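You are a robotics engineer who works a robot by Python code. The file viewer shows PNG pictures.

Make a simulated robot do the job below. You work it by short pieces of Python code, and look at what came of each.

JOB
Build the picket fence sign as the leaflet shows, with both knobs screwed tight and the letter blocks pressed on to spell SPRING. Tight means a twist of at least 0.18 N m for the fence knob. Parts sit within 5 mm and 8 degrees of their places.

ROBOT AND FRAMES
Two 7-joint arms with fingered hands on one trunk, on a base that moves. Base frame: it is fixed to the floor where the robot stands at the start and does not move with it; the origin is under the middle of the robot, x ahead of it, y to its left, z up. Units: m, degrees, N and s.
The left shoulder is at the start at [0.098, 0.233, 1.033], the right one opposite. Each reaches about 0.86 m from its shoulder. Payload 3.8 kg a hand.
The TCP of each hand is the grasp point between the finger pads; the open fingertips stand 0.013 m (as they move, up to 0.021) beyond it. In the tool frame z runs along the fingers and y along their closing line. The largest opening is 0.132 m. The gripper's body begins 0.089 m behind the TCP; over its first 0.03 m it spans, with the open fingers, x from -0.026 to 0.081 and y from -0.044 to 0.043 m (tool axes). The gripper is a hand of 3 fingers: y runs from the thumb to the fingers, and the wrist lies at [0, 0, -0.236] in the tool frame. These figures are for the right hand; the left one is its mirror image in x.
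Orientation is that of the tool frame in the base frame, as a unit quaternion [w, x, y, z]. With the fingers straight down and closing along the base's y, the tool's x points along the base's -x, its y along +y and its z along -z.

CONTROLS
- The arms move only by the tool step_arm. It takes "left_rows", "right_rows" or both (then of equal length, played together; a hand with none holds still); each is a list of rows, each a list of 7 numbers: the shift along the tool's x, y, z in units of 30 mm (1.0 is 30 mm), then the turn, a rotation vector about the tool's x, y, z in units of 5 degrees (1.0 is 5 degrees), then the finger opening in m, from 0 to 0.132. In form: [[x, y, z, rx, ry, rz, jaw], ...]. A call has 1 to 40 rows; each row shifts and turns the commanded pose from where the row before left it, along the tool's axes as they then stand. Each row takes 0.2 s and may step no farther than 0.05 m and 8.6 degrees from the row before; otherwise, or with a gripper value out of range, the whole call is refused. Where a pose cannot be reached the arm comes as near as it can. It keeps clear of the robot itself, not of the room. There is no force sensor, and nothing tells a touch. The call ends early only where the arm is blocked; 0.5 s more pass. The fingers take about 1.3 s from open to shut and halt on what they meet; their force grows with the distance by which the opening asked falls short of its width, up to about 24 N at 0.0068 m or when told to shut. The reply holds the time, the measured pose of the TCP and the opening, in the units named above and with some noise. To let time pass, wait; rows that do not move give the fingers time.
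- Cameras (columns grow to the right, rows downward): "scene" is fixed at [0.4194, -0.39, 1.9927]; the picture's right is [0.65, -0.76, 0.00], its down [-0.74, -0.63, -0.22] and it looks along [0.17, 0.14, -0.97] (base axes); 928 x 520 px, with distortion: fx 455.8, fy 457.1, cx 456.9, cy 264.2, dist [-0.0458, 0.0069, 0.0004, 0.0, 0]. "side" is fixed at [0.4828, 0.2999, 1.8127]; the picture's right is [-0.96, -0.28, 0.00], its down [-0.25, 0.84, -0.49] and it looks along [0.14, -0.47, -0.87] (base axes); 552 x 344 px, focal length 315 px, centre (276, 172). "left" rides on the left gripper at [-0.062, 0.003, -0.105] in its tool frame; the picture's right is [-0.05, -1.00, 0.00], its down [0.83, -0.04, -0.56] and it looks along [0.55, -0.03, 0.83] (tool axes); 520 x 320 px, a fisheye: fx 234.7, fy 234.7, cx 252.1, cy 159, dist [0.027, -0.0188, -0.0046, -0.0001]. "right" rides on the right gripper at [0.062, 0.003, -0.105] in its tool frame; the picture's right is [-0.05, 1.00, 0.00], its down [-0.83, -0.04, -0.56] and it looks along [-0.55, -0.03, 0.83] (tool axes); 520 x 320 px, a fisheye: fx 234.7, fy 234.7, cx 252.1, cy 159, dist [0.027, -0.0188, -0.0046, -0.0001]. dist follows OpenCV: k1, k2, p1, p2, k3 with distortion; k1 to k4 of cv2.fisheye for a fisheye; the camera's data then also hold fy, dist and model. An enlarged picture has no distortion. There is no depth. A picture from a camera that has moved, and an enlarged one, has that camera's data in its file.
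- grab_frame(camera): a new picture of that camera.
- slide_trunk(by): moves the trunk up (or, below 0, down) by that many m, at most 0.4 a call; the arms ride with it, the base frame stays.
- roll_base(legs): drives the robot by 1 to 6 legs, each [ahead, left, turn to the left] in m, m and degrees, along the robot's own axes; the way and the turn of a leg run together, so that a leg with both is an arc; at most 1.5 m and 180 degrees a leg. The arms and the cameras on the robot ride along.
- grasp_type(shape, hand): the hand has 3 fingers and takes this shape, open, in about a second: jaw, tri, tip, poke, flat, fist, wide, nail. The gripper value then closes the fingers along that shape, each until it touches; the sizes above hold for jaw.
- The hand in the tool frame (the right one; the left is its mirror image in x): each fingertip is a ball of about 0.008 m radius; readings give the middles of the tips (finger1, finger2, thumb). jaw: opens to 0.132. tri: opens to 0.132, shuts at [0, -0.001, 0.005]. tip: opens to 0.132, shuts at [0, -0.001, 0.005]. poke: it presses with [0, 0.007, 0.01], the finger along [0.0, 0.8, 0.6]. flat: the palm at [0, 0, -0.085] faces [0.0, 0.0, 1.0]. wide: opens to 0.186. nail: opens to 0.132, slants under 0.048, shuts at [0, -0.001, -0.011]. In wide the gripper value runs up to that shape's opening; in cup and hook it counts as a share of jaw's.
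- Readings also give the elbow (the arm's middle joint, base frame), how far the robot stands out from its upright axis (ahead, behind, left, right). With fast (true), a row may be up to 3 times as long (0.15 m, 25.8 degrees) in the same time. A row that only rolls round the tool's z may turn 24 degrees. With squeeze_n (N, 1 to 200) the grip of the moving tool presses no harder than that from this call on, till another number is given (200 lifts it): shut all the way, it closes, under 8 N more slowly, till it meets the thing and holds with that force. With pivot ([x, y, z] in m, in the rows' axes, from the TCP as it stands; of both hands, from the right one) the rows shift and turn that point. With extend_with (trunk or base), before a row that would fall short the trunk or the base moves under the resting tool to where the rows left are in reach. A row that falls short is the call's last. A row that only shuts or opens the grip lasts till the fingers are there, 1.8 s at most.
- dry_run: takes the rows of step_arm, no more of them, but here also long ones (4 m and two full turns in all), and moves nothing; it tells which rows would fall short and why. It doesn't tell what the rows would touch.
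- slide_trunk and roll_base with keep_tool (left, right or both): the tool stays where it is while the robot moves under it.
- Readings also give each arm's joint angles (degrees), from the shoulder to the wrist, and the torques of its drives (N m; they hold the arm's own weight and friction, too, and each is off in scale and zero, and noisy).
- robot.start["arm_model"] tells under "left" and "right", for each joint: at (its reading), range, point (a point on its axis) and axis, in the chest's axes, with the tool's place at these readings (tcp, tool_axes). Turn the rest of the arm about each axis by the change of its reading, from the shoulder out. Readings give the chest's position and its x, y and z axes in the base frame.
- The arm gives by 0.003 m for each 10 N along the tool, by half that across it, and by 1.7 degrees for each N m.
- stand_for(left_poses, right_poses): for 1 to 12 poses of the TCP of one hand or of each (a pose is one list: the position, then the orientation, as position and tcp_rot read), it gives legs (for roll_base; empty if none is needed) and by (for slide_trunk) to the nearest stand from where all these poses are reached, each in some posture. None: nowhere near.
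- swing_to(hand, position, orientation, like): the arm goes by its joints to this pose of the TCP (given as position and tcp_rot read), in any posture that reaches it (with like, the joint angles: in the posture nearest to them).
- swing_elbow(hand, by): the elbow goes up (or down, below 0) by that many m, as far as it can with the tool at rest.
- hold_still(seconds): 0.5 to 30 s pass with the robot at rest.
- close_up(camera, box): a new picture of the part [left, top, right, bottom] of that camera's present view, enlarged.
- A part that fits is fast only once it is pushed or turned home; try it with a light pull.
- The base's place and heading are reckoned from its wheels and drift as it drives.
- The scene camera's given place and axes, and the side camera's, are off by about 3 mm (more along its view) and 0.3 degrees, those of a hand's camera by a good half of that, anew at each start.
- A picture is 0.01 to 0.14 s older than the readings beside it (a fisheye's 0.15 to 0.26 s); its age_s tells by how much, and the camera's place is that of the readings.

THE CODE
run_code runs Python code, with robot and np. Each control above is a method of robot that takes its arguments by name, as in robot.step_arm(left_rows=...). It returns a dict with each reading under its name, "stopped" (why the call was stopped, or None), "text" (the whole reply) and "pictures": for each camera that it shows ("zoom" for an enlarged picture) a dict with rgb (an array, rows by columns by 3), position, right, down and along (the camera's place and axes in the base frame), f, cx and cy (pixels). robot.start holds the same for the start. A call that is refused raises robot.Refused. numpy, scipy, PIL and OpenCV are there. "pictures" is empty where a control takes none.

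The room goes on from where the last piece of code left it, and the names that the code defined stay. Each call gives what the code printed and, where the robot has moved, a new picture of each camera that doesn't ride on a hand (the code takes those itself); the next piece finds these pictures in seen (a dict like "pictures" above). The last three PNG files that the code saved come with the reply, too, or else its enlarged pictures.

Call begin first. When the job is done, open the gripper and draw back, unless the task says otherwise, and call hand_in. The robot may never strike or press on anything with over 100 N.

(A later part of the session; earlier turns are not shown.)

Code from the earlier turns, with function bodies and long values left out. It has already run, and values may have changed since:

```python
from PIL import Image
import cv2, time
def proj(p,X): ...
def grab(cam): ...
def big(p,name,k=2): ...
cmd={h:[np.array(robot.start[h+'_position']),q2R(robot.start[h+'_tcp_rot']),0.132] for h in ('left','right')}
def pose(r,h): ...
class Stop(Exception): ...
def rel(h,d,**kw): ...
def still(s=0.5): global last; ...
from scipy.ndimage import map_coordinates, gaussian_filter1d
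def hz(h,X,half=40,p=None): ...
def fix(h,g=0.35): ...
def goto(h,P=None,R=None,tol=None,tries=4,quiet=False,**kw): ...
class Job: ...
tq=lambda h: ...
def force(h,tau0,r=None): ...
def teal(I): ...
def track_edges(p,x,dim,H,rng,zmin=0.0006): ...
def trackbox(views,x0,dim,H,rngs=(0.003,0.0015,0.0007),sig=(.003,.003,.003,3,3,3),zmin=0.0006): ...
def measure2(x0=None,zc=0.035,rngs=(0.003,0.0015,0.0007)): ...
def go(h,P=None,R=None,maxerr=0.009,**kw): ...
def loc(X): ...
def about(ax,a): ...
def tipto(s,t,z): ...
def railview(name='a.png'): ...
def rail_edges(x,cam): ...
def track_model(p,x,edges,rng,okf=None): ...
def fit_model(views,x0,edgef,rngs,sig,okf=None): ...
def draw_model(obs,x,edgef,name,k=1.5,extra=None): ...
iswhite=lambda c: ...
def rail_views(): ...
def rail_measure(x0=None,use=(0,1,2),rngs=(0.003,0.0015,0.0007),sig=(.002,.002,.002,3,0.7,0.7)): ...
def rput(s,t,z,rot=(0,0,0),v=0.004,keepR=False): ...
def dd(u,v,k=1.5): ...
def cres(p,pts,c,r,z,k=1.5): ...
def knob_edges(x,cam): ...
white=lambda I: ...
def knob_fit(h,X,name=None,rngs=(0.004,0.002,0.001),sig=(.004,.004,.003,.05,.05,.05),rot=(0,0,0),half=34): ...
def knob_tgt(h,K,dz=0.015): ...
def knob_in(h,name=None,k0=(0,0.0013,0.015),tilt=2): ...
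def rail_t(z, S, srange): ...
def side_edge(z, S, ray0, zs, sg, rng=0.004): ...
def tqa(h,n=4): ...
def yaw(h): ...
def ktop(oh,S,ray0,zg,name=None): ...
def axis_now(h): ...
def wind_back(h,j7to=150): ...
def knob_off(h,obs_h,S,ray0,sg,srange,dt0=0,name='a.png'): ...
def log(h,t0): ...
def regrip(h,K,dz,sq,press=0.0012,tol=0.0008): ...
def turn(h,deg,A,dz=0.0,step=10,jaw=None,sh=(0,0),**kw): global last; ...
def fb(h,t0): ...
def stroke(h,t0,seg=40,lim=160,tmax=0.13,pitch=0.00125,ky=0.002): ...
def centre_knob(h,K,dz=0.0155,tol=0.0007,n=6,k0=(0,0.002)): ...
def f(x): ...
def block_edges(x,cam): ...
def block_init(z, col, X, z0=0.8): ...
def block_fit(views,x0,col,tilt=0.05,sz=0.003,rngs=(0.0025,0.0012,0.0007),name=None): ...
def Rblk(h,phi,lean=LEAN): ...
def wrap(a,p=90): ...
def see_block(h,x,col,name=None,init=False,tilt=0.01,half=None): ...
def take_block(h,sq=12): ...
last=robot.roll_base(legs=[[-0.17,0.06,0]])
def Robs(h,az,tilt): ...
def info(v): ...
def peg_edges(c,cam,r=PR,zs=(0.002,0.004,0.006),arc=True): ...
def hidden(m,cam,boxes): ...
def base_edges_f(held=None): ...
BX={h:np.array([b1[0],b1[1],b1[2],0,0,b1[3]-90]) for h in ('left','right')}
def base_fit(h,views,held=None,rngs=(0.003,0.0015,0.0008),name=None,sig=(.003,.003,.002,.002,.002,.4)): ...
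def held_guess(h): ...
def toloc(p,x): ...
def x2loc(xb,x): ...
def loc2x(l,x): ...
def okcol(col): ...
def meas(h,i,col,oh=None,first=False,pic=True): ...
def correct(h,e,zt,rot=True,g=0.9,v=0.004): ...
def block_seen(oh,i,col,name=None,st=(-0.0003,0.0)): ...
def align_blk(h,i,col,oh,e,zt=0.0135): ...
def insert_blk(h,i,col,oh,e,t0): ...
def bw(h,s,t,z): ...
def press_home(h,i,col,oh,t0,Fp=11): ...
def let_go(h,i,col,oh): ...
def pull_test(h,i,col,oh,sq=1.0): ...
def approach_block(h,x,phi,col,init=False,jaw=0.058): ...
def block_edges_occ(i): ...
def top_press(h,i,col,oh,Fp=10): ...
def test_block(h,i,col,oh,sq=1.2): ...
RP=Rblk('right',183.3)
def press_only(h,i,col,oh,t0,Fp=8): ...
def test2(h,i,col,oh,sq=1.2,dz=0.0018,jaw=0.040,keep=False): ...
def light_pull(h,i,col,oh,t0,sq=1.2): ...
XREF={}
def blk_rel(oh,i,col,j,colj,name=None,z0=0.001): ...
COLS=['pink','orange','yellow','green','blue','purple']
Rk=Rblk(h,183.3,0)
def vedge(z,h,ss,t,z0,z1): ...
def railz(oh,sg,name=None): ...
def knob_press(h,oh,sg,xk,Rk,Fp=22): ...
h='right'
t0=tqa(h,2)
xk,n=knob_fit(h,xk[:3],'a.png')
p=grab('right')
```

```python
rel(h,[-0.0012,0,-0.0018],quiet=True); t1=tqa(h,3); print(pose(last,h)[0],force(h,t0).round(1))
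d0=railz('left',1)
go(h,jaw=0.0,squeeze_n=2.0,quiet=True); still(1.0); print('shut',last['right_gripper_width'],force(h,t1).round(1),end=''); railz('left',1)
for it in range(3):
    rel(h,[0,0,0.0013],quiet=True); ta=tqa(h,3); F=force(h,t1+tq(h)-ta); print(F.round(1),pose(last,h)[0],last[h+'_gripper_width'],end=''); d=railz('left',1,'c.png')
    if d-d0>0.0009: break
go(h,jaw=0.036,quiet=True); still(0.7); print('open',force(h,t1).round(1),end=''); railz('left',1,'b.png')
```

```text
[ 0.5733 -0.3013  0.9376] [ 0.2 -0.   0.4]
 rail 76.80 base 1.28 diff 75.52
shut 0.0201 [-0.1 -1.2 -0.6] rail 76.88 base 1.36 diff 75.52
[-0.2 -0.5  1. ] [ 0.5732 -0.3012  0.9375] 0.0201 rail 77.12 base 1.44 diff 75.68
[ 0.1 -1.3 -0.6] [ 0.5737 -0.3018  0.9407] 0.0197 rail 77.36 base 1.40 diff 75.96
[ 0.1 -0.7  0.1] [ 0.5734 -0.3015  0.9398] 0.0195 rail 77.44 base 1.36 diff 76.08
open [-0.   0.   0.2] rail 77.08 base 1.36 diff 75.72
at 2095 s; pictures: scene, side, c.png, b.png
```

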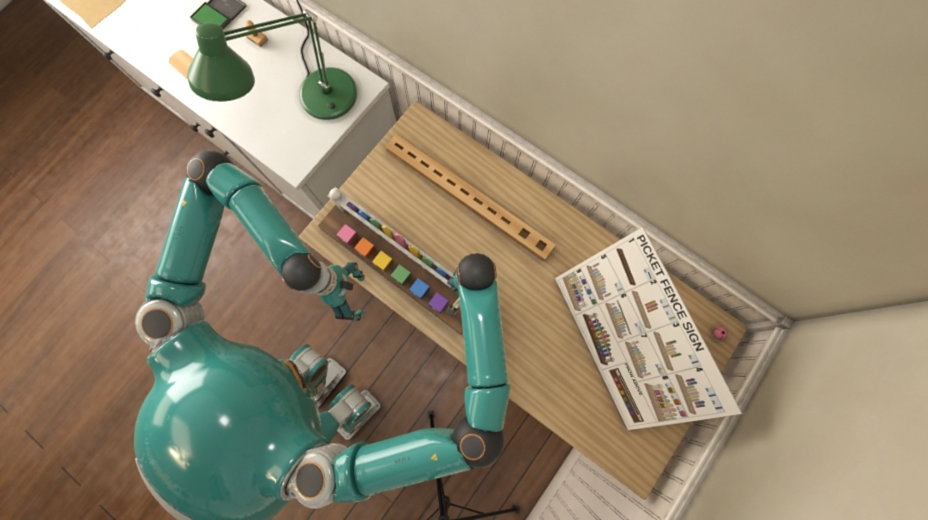

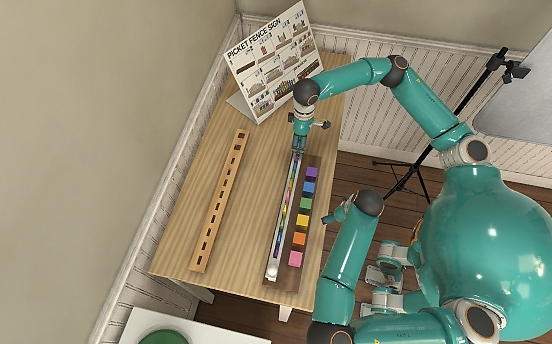

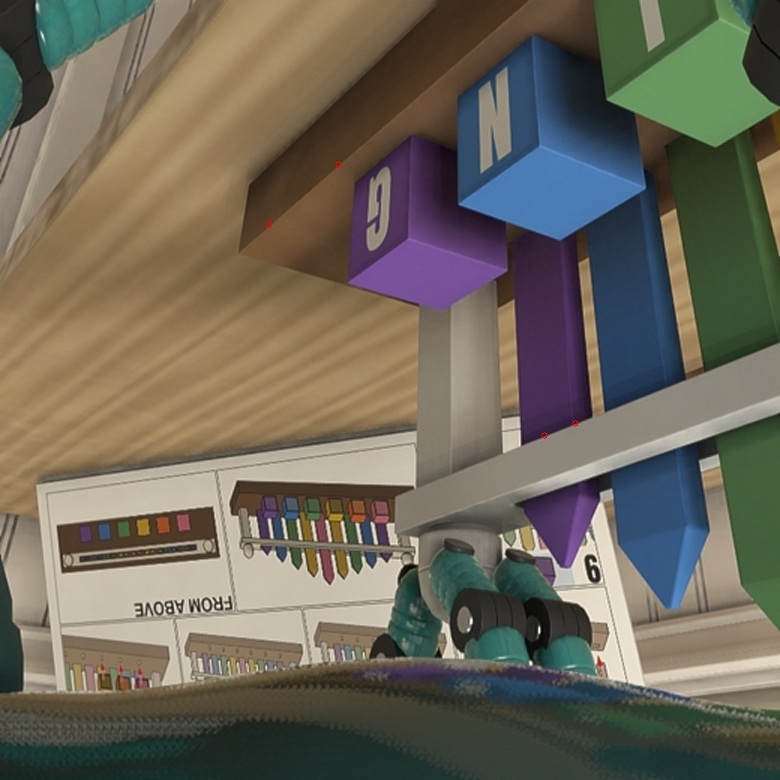

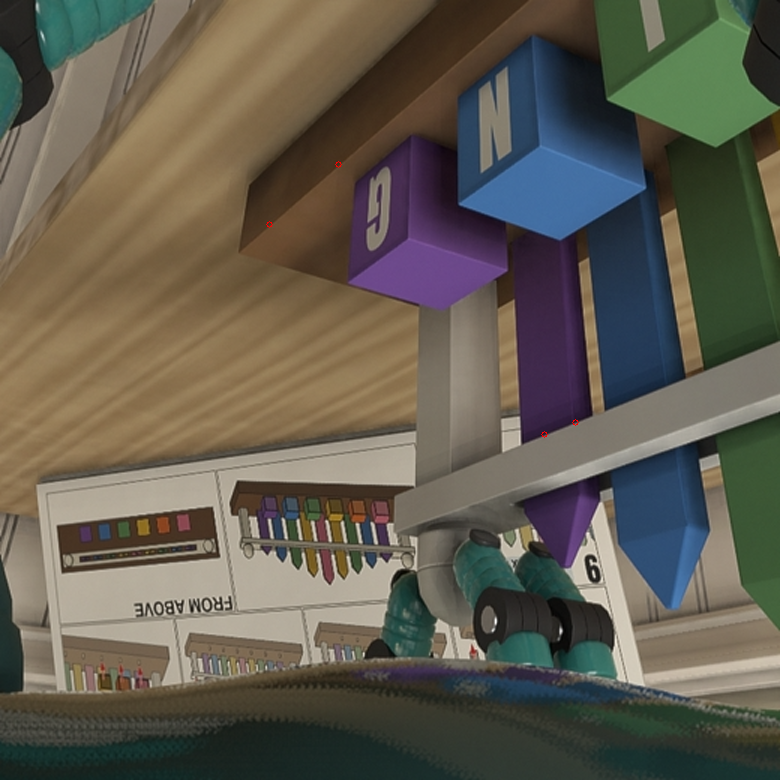

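```python
h='right'
go(h,jaw=0.042,quiet=True); still(0.5)
goto(h,cmd[h][0]+[0,0,0.035],v=0.008,quiet=True); railz('left',1)
goto(h,[cmd[h][0][0],cmd[h][0][1],1.045],v=0.015,quiet=True)
goto('left',[0.385,0.10,0.93],v=0.025)
Rq=Rblk(h,273.3,0)
goto(h,[0.567,-0.20,1.045],Rq,v=0.02,w=7,jaw=0.035)
Pk=bw(h,0,0,0)
goto(h,[Pk[0],Pk[1],1.03],Rq,v=0.015,tol=0.0015)
z=hz(h,[Pk[0],Pk[1],0.985],50); big(z,'a.png',1.5)
p=grab('right'); Image.fromarray(cv2.resize(p['rgb'],None,fx=2,fy=2,interpolation=cv2.INTER_CUBIC)).save('b.png')
im=cv2.imread('a.png')
for X in [[Pk[0],Pk[1],0.997],[Pk[0],Pk[1],0.9215]]:
    u=proj(z,np.array([X]))[0]*1.5; cv2.circle(im,(int(u[0]),int(u[1])),4,(0,255,0),1)
cv2.imwrite('a.png',im)
```

```text
rail 77.08 base 1.36 diff 75.72
left t=2102 [0.388  0.1005 0.9276] err [ 3.   0.5 -2.4] rot [-0.  -0.   0.1] w 0.0698 q [122.  96. -64. 137. -68.  80. 107.] lamp 0.171
right t=2106 [ 0.5678 -0.1994  1.046 ] err [0.8 0.6 1. ] rot [-0.2 -0.2  0.3] w 0.0354 q [145.  52. -82.  69. -67. 106.  48.] lamp 0.171
right t=2108 [ 0.5608 -0.0921  1.0292] err [ 0.3 -0.3 -0.8] rot [-0.1 -0.1  0.2] w 0.0354 q [146.  37. -82.  61. -67. 104.  54.] lamp 0.171
at 2108 s; pictures: scene, side, b.png, a.png
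```

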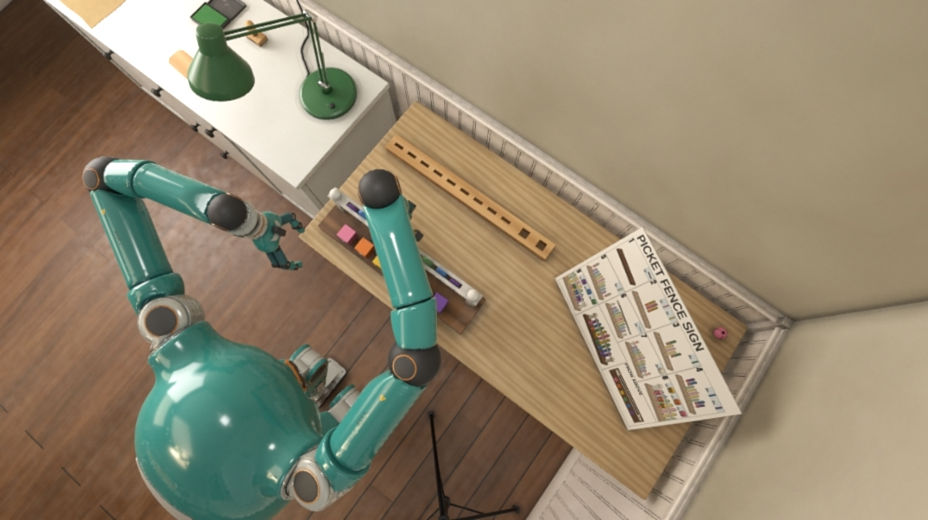

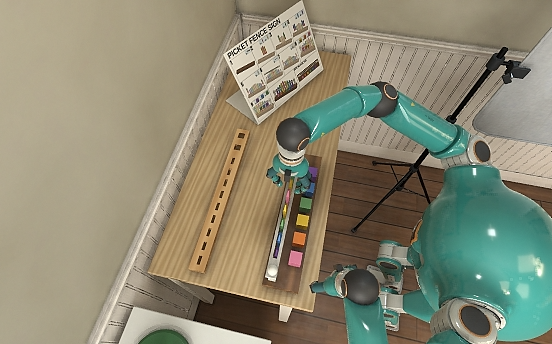

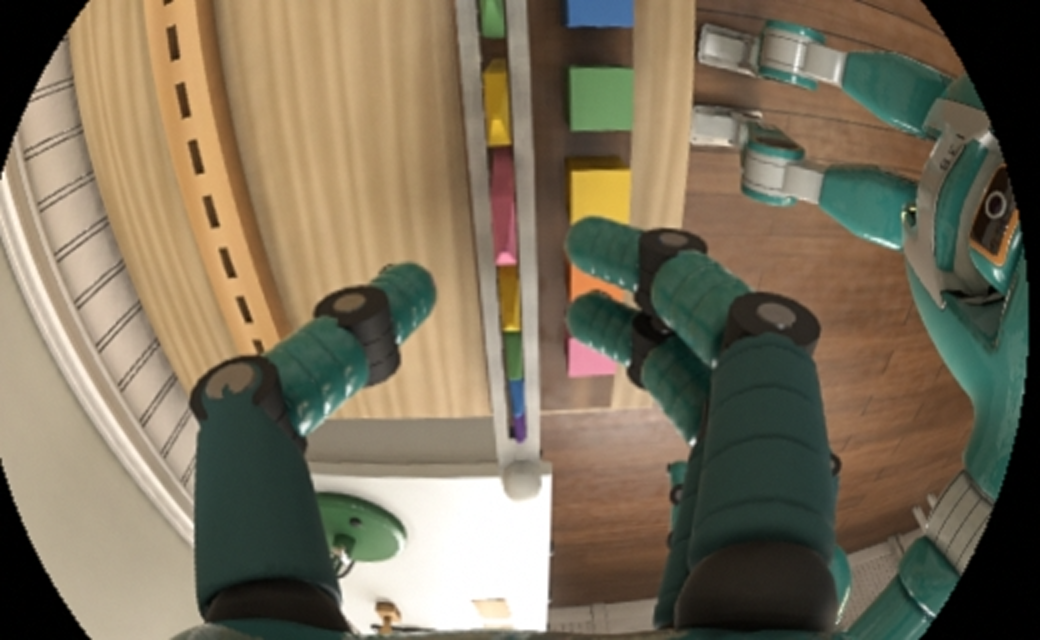

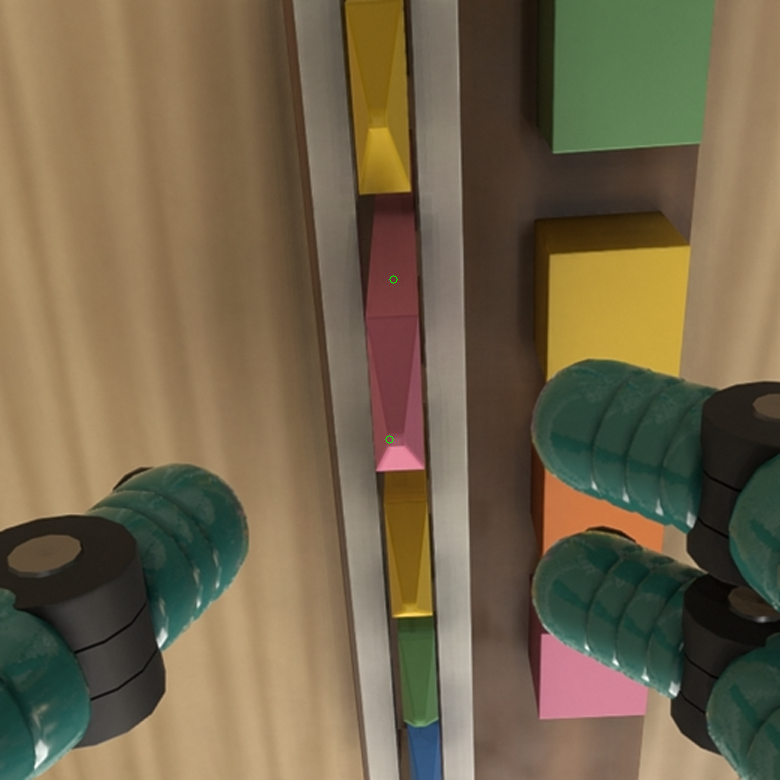

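```python
h='right'
t0=tqa(h,2)
goto(h,[Pk[0]-0.001,Pk[1],0.974],Rq,v=0.008,jaw=0.03); print(force(h,t0).round(1))
go(h,jaw=0.018,quiet=True); t1=tqa(h,3)
go(h,jaw=0.0,squeeze_n=1.3,quiet=True); still(1.0); print('shut',last['right_gripper_width'],force(h,t1).round(1),pose(last,h)[0])
box=[202,90,302,190]
def cu(): return robot.close_up(camera='right',box=box)['pictures']['zoom']['rgb']
ims=[cu()]
for it in range(2):
    rel(h,[0,0,0.0016],quiet=True); ta=tqa(h,3); F=force(h,t1+tq(h)-ta); print(F.round(1),pose(last,h)[0],last[h+'_gripper_width'])
ims.append(cu())
go(h,jaw=0.02,quiet=True); still(0.8); ims.append(cu()); print(force(h,t1).round(1))
Image.fromarray(np.hstack([im[:,im.shape[1]//2-250:im.shape[1]//2+250] for im in ims])).save('a.png')
```

```text
right t=2112 [ 0.5599 -0.0908  0.9734] err [ 0.4  1.  -0.6] rot [-0.1 -0.1  0.1] w 0.0305 q [141.  38. -83.  69. -69.  98.  58.] lamp 0.171
[-0.3  0.3  1.6]
shut 0.0064 [0.1 0.2 0.2] [ 0.5599 -0.0907  0.9733]
[0.1 0.1 0.5] [ 0.5588 -0.091   0.9745] 0.0064
[-0.   0.   0.2] [ 0.5597 -0.0918  0.9777] 0.0064
[-0.2 -0.1 -0.1]
at 2122 s; pictures: scene, side, a.png
```

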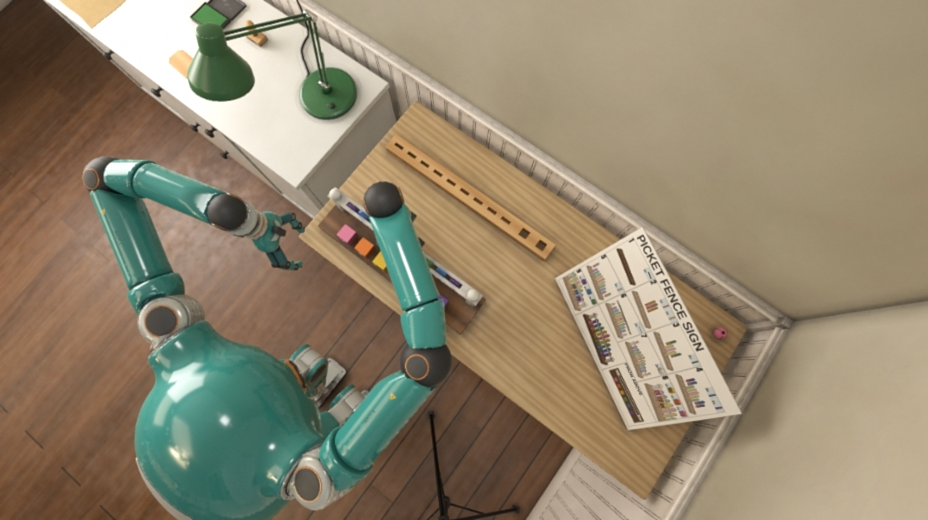

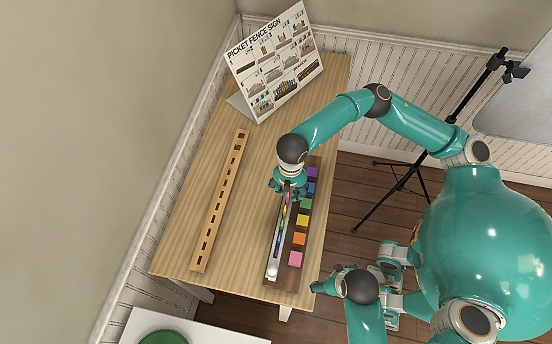

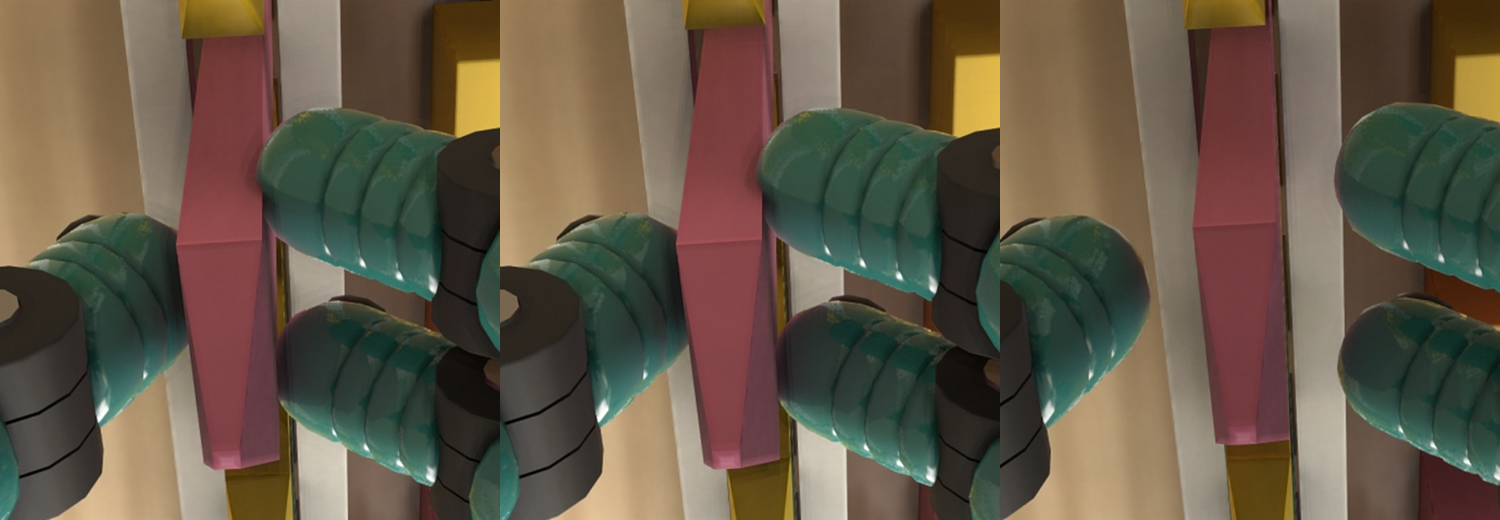

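```python
h='right'
rel(h,[0,0,-0.002],quiet=True); t1=tqa(h,3)
go(h,jaw=0.0,squeeze_n=24,quiet=True); still(0.6); print('shut',last['right_gripper_width'],force(h,t1).round(1),pose(last,h)[0])
for it in range(9):
    F=force(h,t1); rel(h,np.r_[-F[:2]*0.0001,-0.0015],quiet=True,maxerr=0.014); still(0.5); F=force(h,t1); print(F.round(1),pose(last,h)[0],last[h+'_gripper_width'])
    if F[2]<-17 or np.hypot(*F[:2])>5 or pose(last,h)[0][2]<0.968: break
for it in range(8):
    F=force(h,t1)
    if F[2]>-6: break
    rel(h,np.r_[-F[:2]*0.0001,min(0.0015,(-F[2]-5)*0.0003+0.0005)],quiet=True,maxerr=0.014); still(0.5)
print('eased',force(h,t1).round(1))
go(h,jaw=0.016,quiet=True); t1=tqa(h,3)
go(h,jaw=0.0,squeeze_n=1.3,quiet=True); still(1.0); print('shut',last['right_gripper_width'],force(h,t1).round(1),pose(last,h)[0])
ims=[cu()]
for it in range(2):
    rel(h,[0,0,0.0015],quiet=True); ta=tqa(h,3); F=force(h,t1+tq(h)-ta); print(F.round(1),pose(last,h)[0],last[h+'_gripper_width'])
ims.append(cu())
go(h,jaw=0.02,quiet=True); still(0.8); ims.append(cu()); print(force(h,t1).round(1))
Image.fromarray(np.hstack([im[:,im.shape[1]//2-250:im.shape[1]//2+250] for im in ims])).save('a.png')
```

```text
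shut 0.005 [ 0.4  0.3 -0. ] [ 0.5606 -0.0919  0.9756]
[ 0.2  0.  -0.9] [ 0.5595 -0.0911  0.9725] 0.005
[ 0.5  0.1 -5.8] [ 0.5591 -0.091   0.9722] 0.0051
[ 0.5 -0.3 -6.9] [ 0.5593 -0.0913  0.9721] 0.0049
[ 0.4  0.3 -8.2] [ 0.5594 -0.0915  0.9735] 0.0049
[  0.7   0.2 -11.7] [ 0.5604 -0.0912  0.9727] 0.0056
[  0.8  -0.2 -13.8] [ 0.5603 -0.0913  0.9726] 0.0055
[  0.7  -0.3 -17.6] [ 0.5603 -0.0912  0.9719] 0.0062
eased [ 0.3 -0.4 -4.9]
shut 0.0068 [0.1 0.  0.6] [ 0.5604 -0.092   0.9708]
[0.  0.  0.3] [ 0.5596 -0.0919  0.9715] 0.0069
[0.  0.1 0.3] [ 0.5608 -0.0916  0.9728] 0.0069
[0.3 0.1 0.2]
at 2148 s; pictures: scene, side, a.png
```

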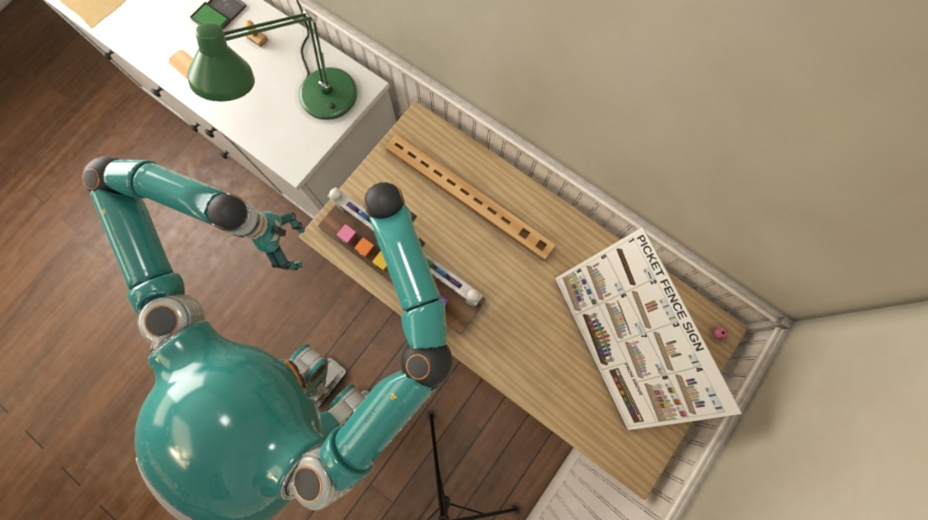

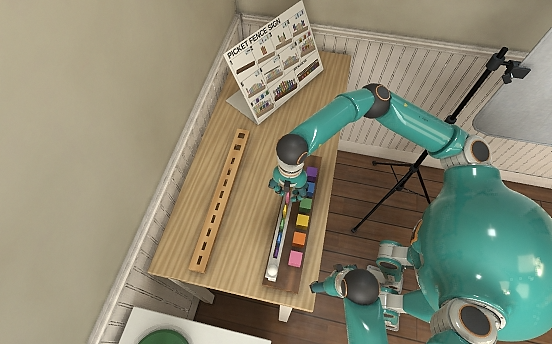

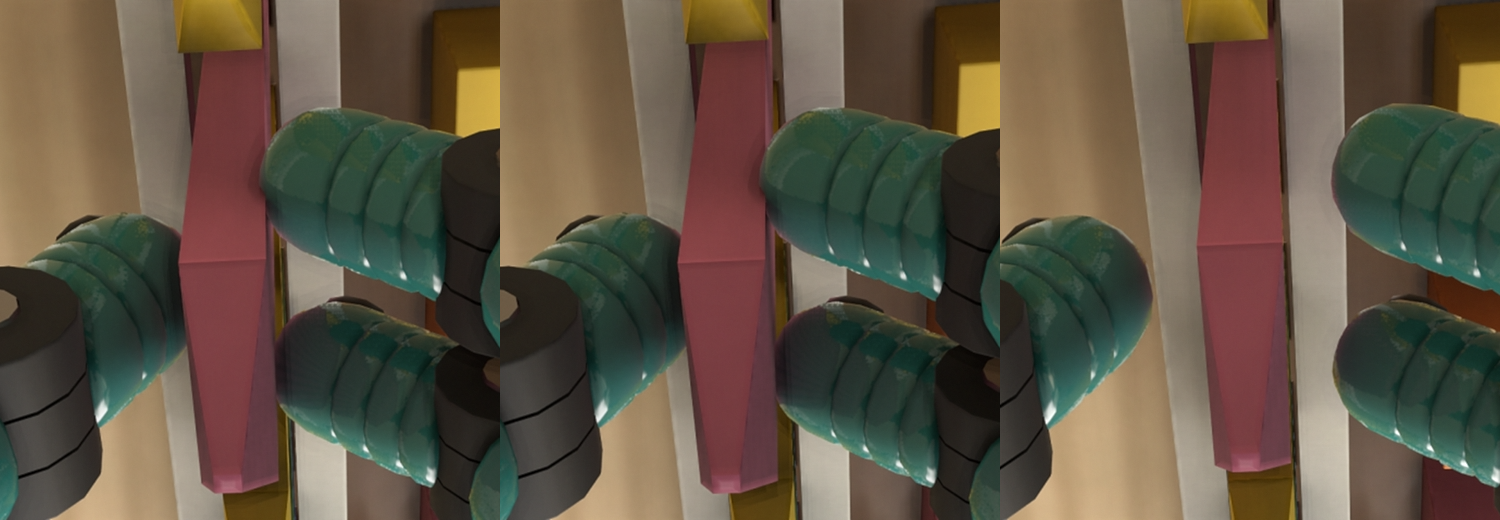

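```python
h='right'
go(h,jaw=0.032,quiet=True); still(0.5)
goto(h,[cmd[h][0][0],cmd[h][0][1],1.045],v=0.01)
```

```text
right t=2152 [ 0.5598 -0.091   1.0448] err [ 0.8  0.1 -0.2] rot [-0.2 -0.1  0.3] w 0.0319 q [147.  36. -81.  58. -67. 106.  53.] lamp 0.171
at 2152 s; pictures: scene, side
```

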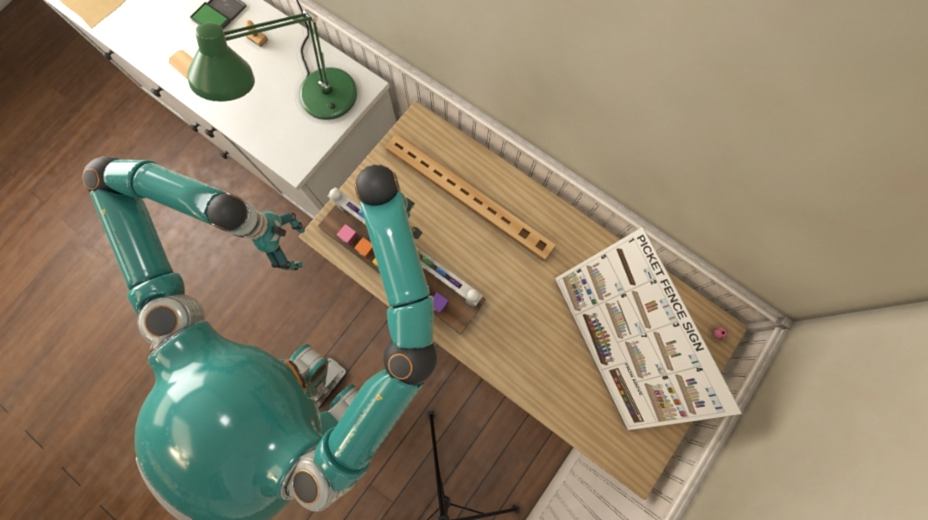

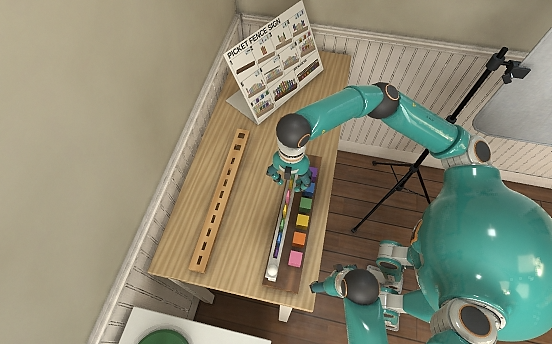

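```python
h='right'
Rk2=Rblk(h,213.3,0)
goto(h,[0.567,-0.22,1.045],Rk2,v=0.02,w=7,jaw=0.04,quiet=True)
goto(h,[0.5735,-0.3025,1.02],Rk2,v=0.02,quiet=True)
goto(h,[0.5735,-0.3025,0.965],Rk2,v=0.01,tol=0.0015)
xk,n=knob_fit(h,[0.5735,-0.3035,0.920])
# free baseline in the tightening direction
for k in range(2):
    turn(h,3,axis_now(h)); ta=tqa(h,2); print('free t7 %.3f'%ta[6],last[h+'_joint angles'][6])
tfree=ta[6]
goto(h,xk[:3]+[0,0,0.021]-0.002*cmd[h][1][:,1],v=0.005)
K,t0=regrip(h,xk[:3].copy(),0.0162,24)
print(t0.round(3),last['right_fingertips'])
```

```text
right t=2158 [ 0.573  -0.3025  0.9647] err [-0.5  0.  -0.3] rot [ 0.4 -0.  -0.1] w 0.0405 q [140.  68. -91.  83. -68.  95. 101.] lamp 0.171
knob [ 0.5743 -0.3042  0.9194  0.0006 -0.0076 -0.    ] res 0.075 n 33
free t7 0.000 104.2
free t7 -0.005 107.2
right t=2163 [ 0.5775 -0.3068  0.9404] err [ 2.3 -0.8 -0. ] rot [ 0.2 -0.  -0.1] w 0.0405 q [137.  68. -92.  84. -69.  92. 107.] lamp 0.171
 knob [ 0.5745 -0.3033  0.9199] in tool [ 1.1  4.4 20.5] 32
 knob [ 0.5726 -0.3038  0.9194] in tool [ 2.2  3.1 19.3] 32
 knob [ 0.5737 -0.303   0.9197] in tool [-1.4  2.4 15.7] 31
 knob [ 0.5739 -0.3029  0.9199] in tool [-1.2  1.4 16.7] 31
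 knob [ 0.5739 -0.3039  0.9199] in tool [ 0.3 -0.2 15.5] 31
 knob [ 0.5738 -0.3041  0.9189] in tool [-0.6  2.4 18.5] 28
 knob [ 0.5745 -0.3024  0.92  ] in tool [-1.5  2.4 15.2] 29
 knob [ 0.5739 -0.3033  0.92  ] in tool [ 1.9  1.5 16. ] 29
Traceback (most recent call last):
  File "code210", line 12, in <module>
    K,t0=regrip(h,xk[:3].copy(),0.0162,24)
         ~~~~~~^^^^^^^^^^^^^^^^^^^^^^^^^^^
  File "code130", line 3, in regrip
    if not ok: raise Stop('not centred')
               ^^^^^^^^^^^^^^^^^^^^^^^^^
Stop: not centred
at 2172 s; pictures: scene, side, 5182_zoom.png, 5186_zoom.png, 5190_zoom.png
```

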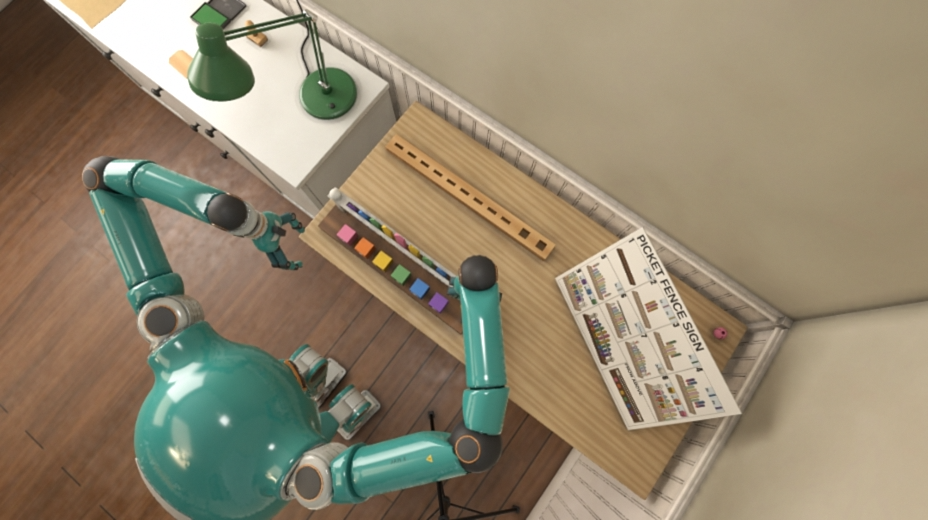

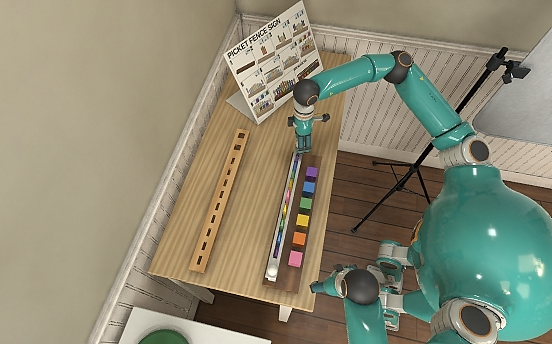

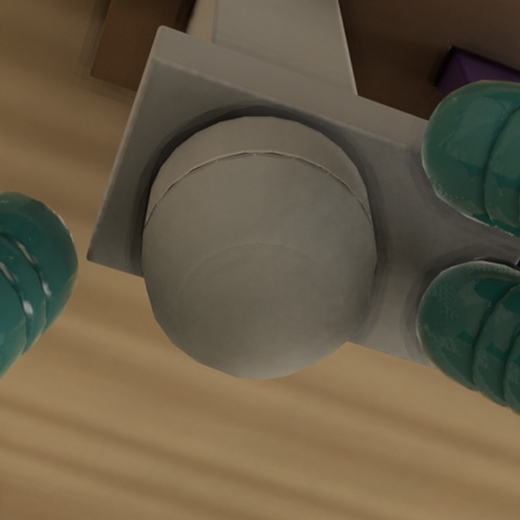

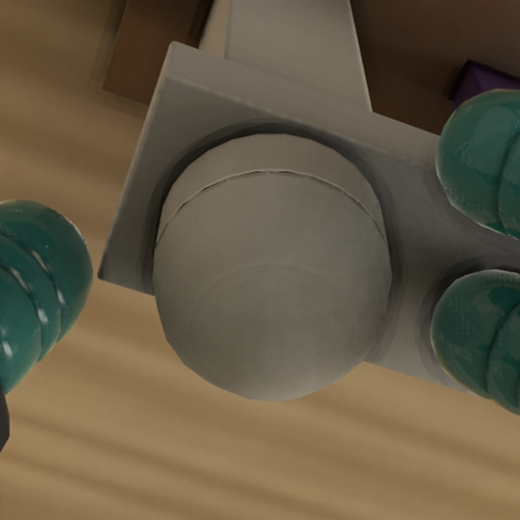

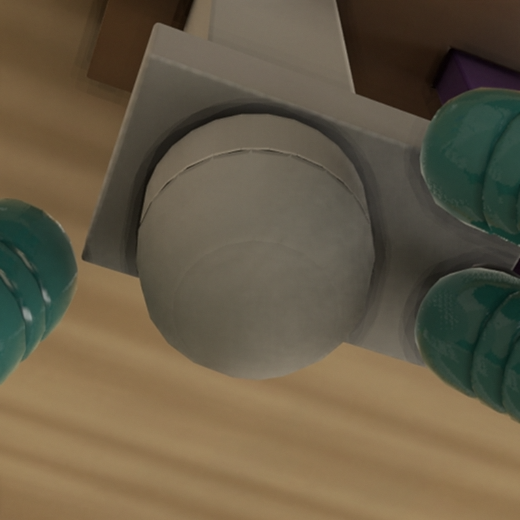

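```python
for k in range(3):
    try:
        K,t0=regrip(h,np.array([0.5739,-0.3033,0.920]),0.0162,24,tol=0.0009); break
    except Stop as ex: print(ex)
print(t0.round(3),last['right_fingertips'])
z=hz(h,K+[0,0,0.01],60); big(z,'a.png',1.5)
```

```text
knob [ 0.5739 -0.3034  0.9201] in tool [ 1.8  1.5 15.8] 30
 knob [ 0.5751 -0.3042  0.9199] in tool [-1.5  0.7 15.3] 31
 knob [ 0.5738 -0.304   0.919 ] in tool [-0.1  3.2 16.9] 32
a 27 [ 0.5751 -0.3072  0.9353] cz 0.9352 F [-0.   2.6 -2.7] t7 0.07 j7 107.4 w 0.02 lamp 0.171
[ 9.273  1.503  9.563 -2.56   0.003 -0.063  0.03 ] [[0.0118, 0.017, 0.0047], [-0.0119, 0.0195, 0.0044], [0.0004, -0.017, 0.0032]]
at 2179 s; pictures: scene, side, a.png
```

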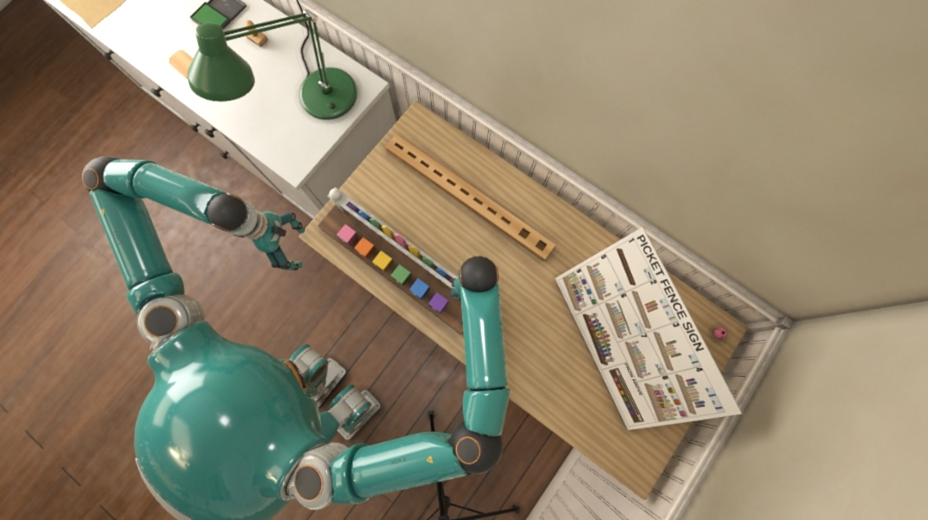

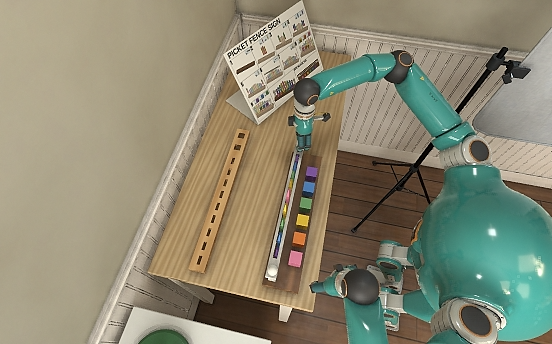

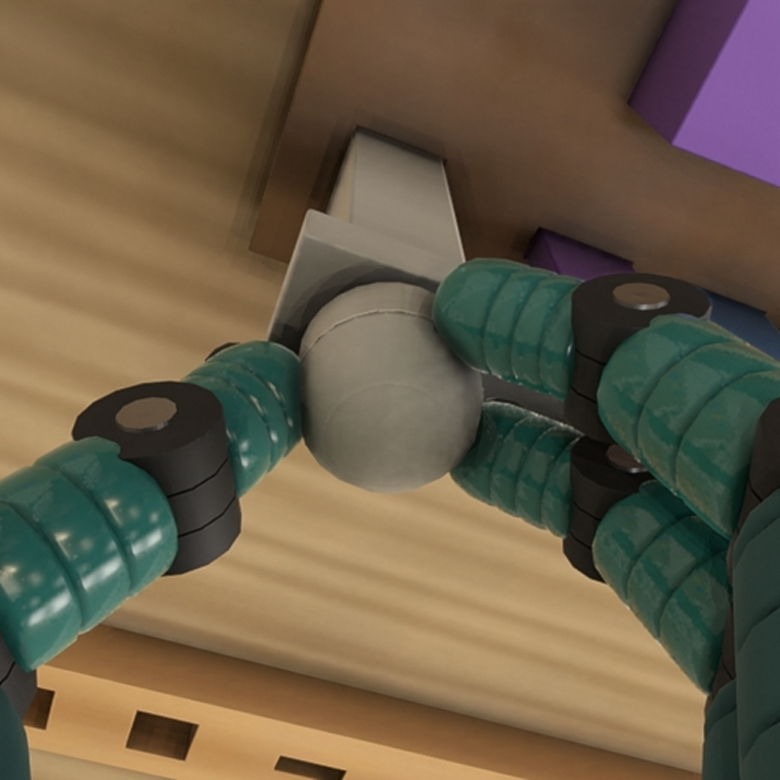

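```python
tot=0
for it in range(14):
    sh,dz=fb(h,t0)
    turn(h,1.5,axis_now(h),dz=dz,sh=sh); tot+=1.5; ta=tqa(h,3)
    print(tot,'dt7 %.3f'%(ta[6]-t0[6]),force(h,t0).round(1),last[h+'_gripper_width'],pose(last,h)[0])
    if ta[6]-t0[6]>0.26 or np.linalg.norm(force(h,t0))>9: break
z=hz(h,K+[0,0,0.01],60); big(z,'a.png',1.5)
go(h,jaw=0.036,quiet=True); ta=tqa(h,4); print('open t7 %.3f'%(ta[6]-t0[6]),force(h,t0).round(1))
xk,n=knob_fit(h,K,'b.png')
```

```text
1.5 dt7 0.063 [ 0.2  1.4 -2.7] 0.02 [ 0.5749 -0.3073  0.9353]
3.0 dt7 0.100 [ 1.3  0.6 -3.1] 0.02 [ 0.5757 -0.3059  0.9365]
4.5 dt7 0.117 [ 0.9  0.3 -2.9] 0.0199 [ 0.5754 -0.3059  0.9364]
6.0 dt7 0.190 [ 1.3 -2.1 -3.2] 0.0199 [ 0.5756 -0.3062  0.9364]
7.5 dt7 0.227 [ 0.9 -1.2 -3.7] 0.0199 [ 0.5748 -0.307   0.9364]
9.0 dt7 0.253 [ 0.7 -0.6 -0.6] 0.0196 [ 0.5745 -0.307   0.9367]
10.5 dt7 0.103 [ 1.1  0.7 -2.5] 0.0195 [ 0.5741 -0.3075  0.9362]
12.0 dt7 0.127 [ 1.1  0.  -2.5] 0.0195 [ 0.5738 -0.3074  0.936 ]
13.5 dt7 0.163 [ 0.8  0.2 -2.4] 0.0198 [ 0.5728 -0.3067  0.9359]
15.0 dt7 0.193 [ 0.9  0.1 -3.1] 0.02 [ 0.5725 -0.3067  0.9357]
16.5 dt7 0.247 [ 0.9 -0.7 -0.1] 0.0201 [ 0.5726 -0.3069  0.9359]
18.0 dt7 0.277 [ 1.8  1.7 -0.6] 0.0201 [ 0.573  -0.3067  0.9359]
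open t7 -0.010 [ 0.  -0.1 -0.3]
knob [ 0.5742 -0.3043  0.9201  0.0068 -0.0066  0.    ] res 0.099 n 33
at 2206 s; pictures: scene, side, a.png, b.png
```

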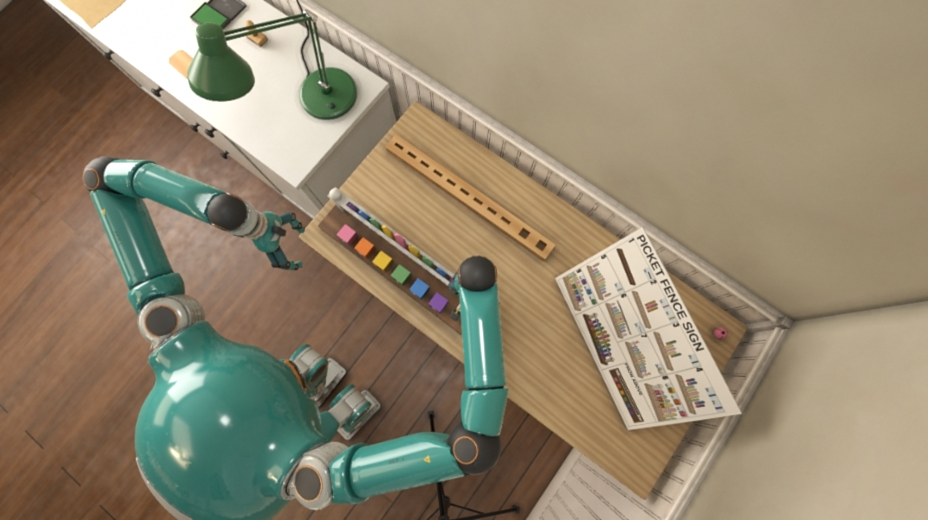

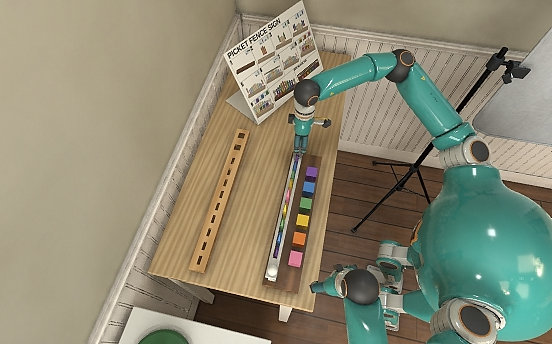

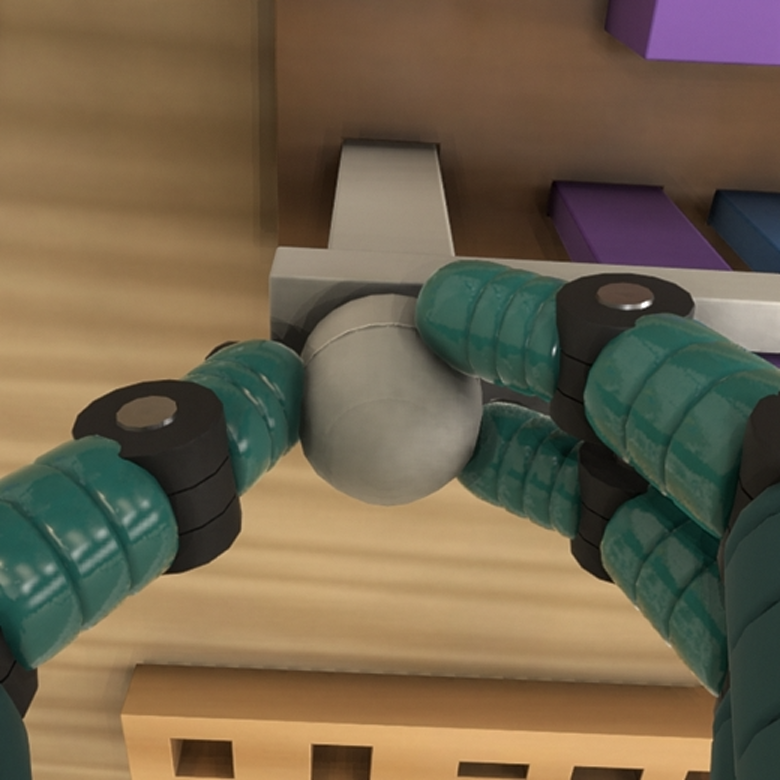

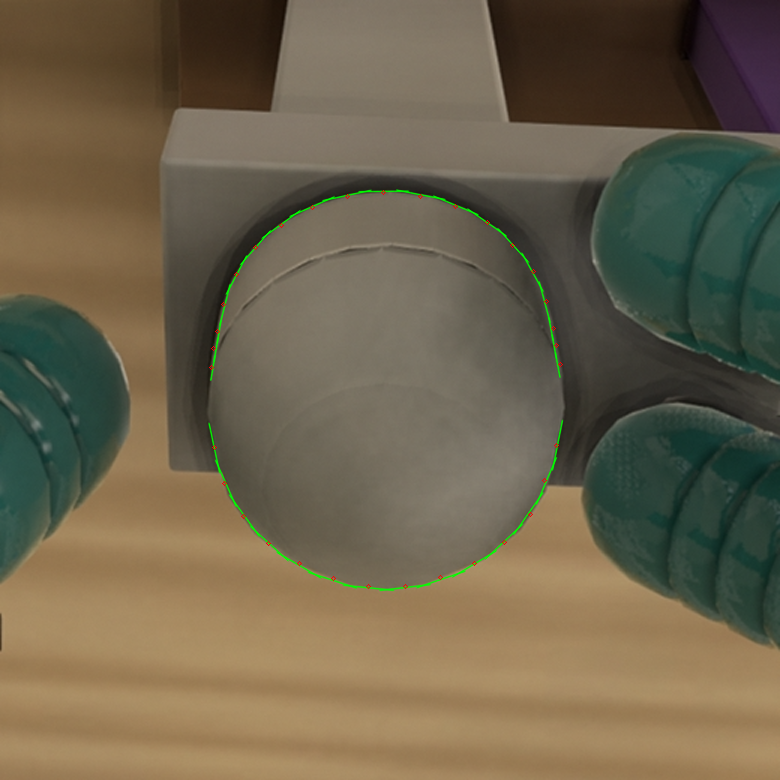

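```python
h='right'
go(h,jaw=0.042,quiet=True); still(0.5)
goto(h,cmd[h][0]+[0,0,0.04],v=0.008,quiet=True)
goto(h,[cmd[h][0][0],cmd[h][0][1],1.04],v=0.015,quiet=True)
goto(h,[0.42,-0.42,1.04],RP,v=0.025,jaw=0.09)
XREF.clear(); BX['left']=np.array([0.5605,-0.0925,0.8314,0,0,-86.65])
for i,y in [(1,0.18),(2,0.12),(3,0.06),(4,0.0),(5,-0.06)]:
    goto('left',[0.388-y*0.058,y,0.90],Robs('left',125,15),v=0.02,quiet=True); still(0.5)
    print(COLS[i],'vs',COLS[i-1],end='')
    for k in range(2): blk_rel('left',i,COLS[i],i-1,COLS[i-1],None,0.0)
railz('left',1,'c.png')
```

```text
right t=2213 [ 0.418  -0.4205  1.0376] err [-2.  -0.5 -2.4] rot [ 0.1  0.  -0.1] w 0.0872 q [154. 101. -88. 113. -64. 106. 133.] lamp 0.17
orange vs pink rel z -0.3 yaw 0.7 n 45 39 res 0.08 0.09 [ 0.4933  0.0543  0.8333  0.0034 -0.0037  3.4745]
 rel z -0.3 yaw 0.8 n 45 41 res 0.08 0.09 [ 0.4935  0.0542  0.8331  0.0067 -0.0071  3.5921]
yellow vs orange rel z -0.1 yaw 0.8 n 40 37 res 0.12 0.09 [ 0.4995 -0.0069  0.8321 -0.001  -0.0042  3.9764]
 rel z -0.0 yaw 0.8 n 40 38 res 0.11 0.09 [ 0.4998 -0.0073  0.8318 -0.0023 -0.0084  3.9318]
green vs yellow rel z -0.2 yaw 1.0 n 37 28 res 0.10 0.08 [ 0.5035 -0.0657  0.8331 -0.0013 -0.0041  4.0917]
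 rel z -0.2 yaw 1.0 n 38 28 res 0.09 0.08 [ 0.5034 -0.0657  0.8331 -0.0024 -0.0082  4.0156]
blue vs green rel z -0.0 yaw 0.7 n 31 37 res 0.07 0.07 [ 0.507  -0.1268  0.832  -0.0008 -0.003   4.1071]
 rel z 0.2 yaw 0.7 n 30 37 res 0.07 0.08 [ 0.5074 -0.1273  0.8316 -0.0008 -0.0061  4.0834]
purple vs blue rel z -0.2 yaw 1.1 n 37 37 res 0.08 0.08 [ 0.5116 -0.1851  0.832  -0.0008 -0.0044  4.0292]
 rel z -0.2 yaw 1.1 n 37 37 res 0.08 0.07 [ 0.5116 -0.1851  0.832  -0.0016 -0.0086  3.9784]
 rail 77.12 base 1.92 diff 75.20
at 2224 s; pictures: scene, side, c.png
```

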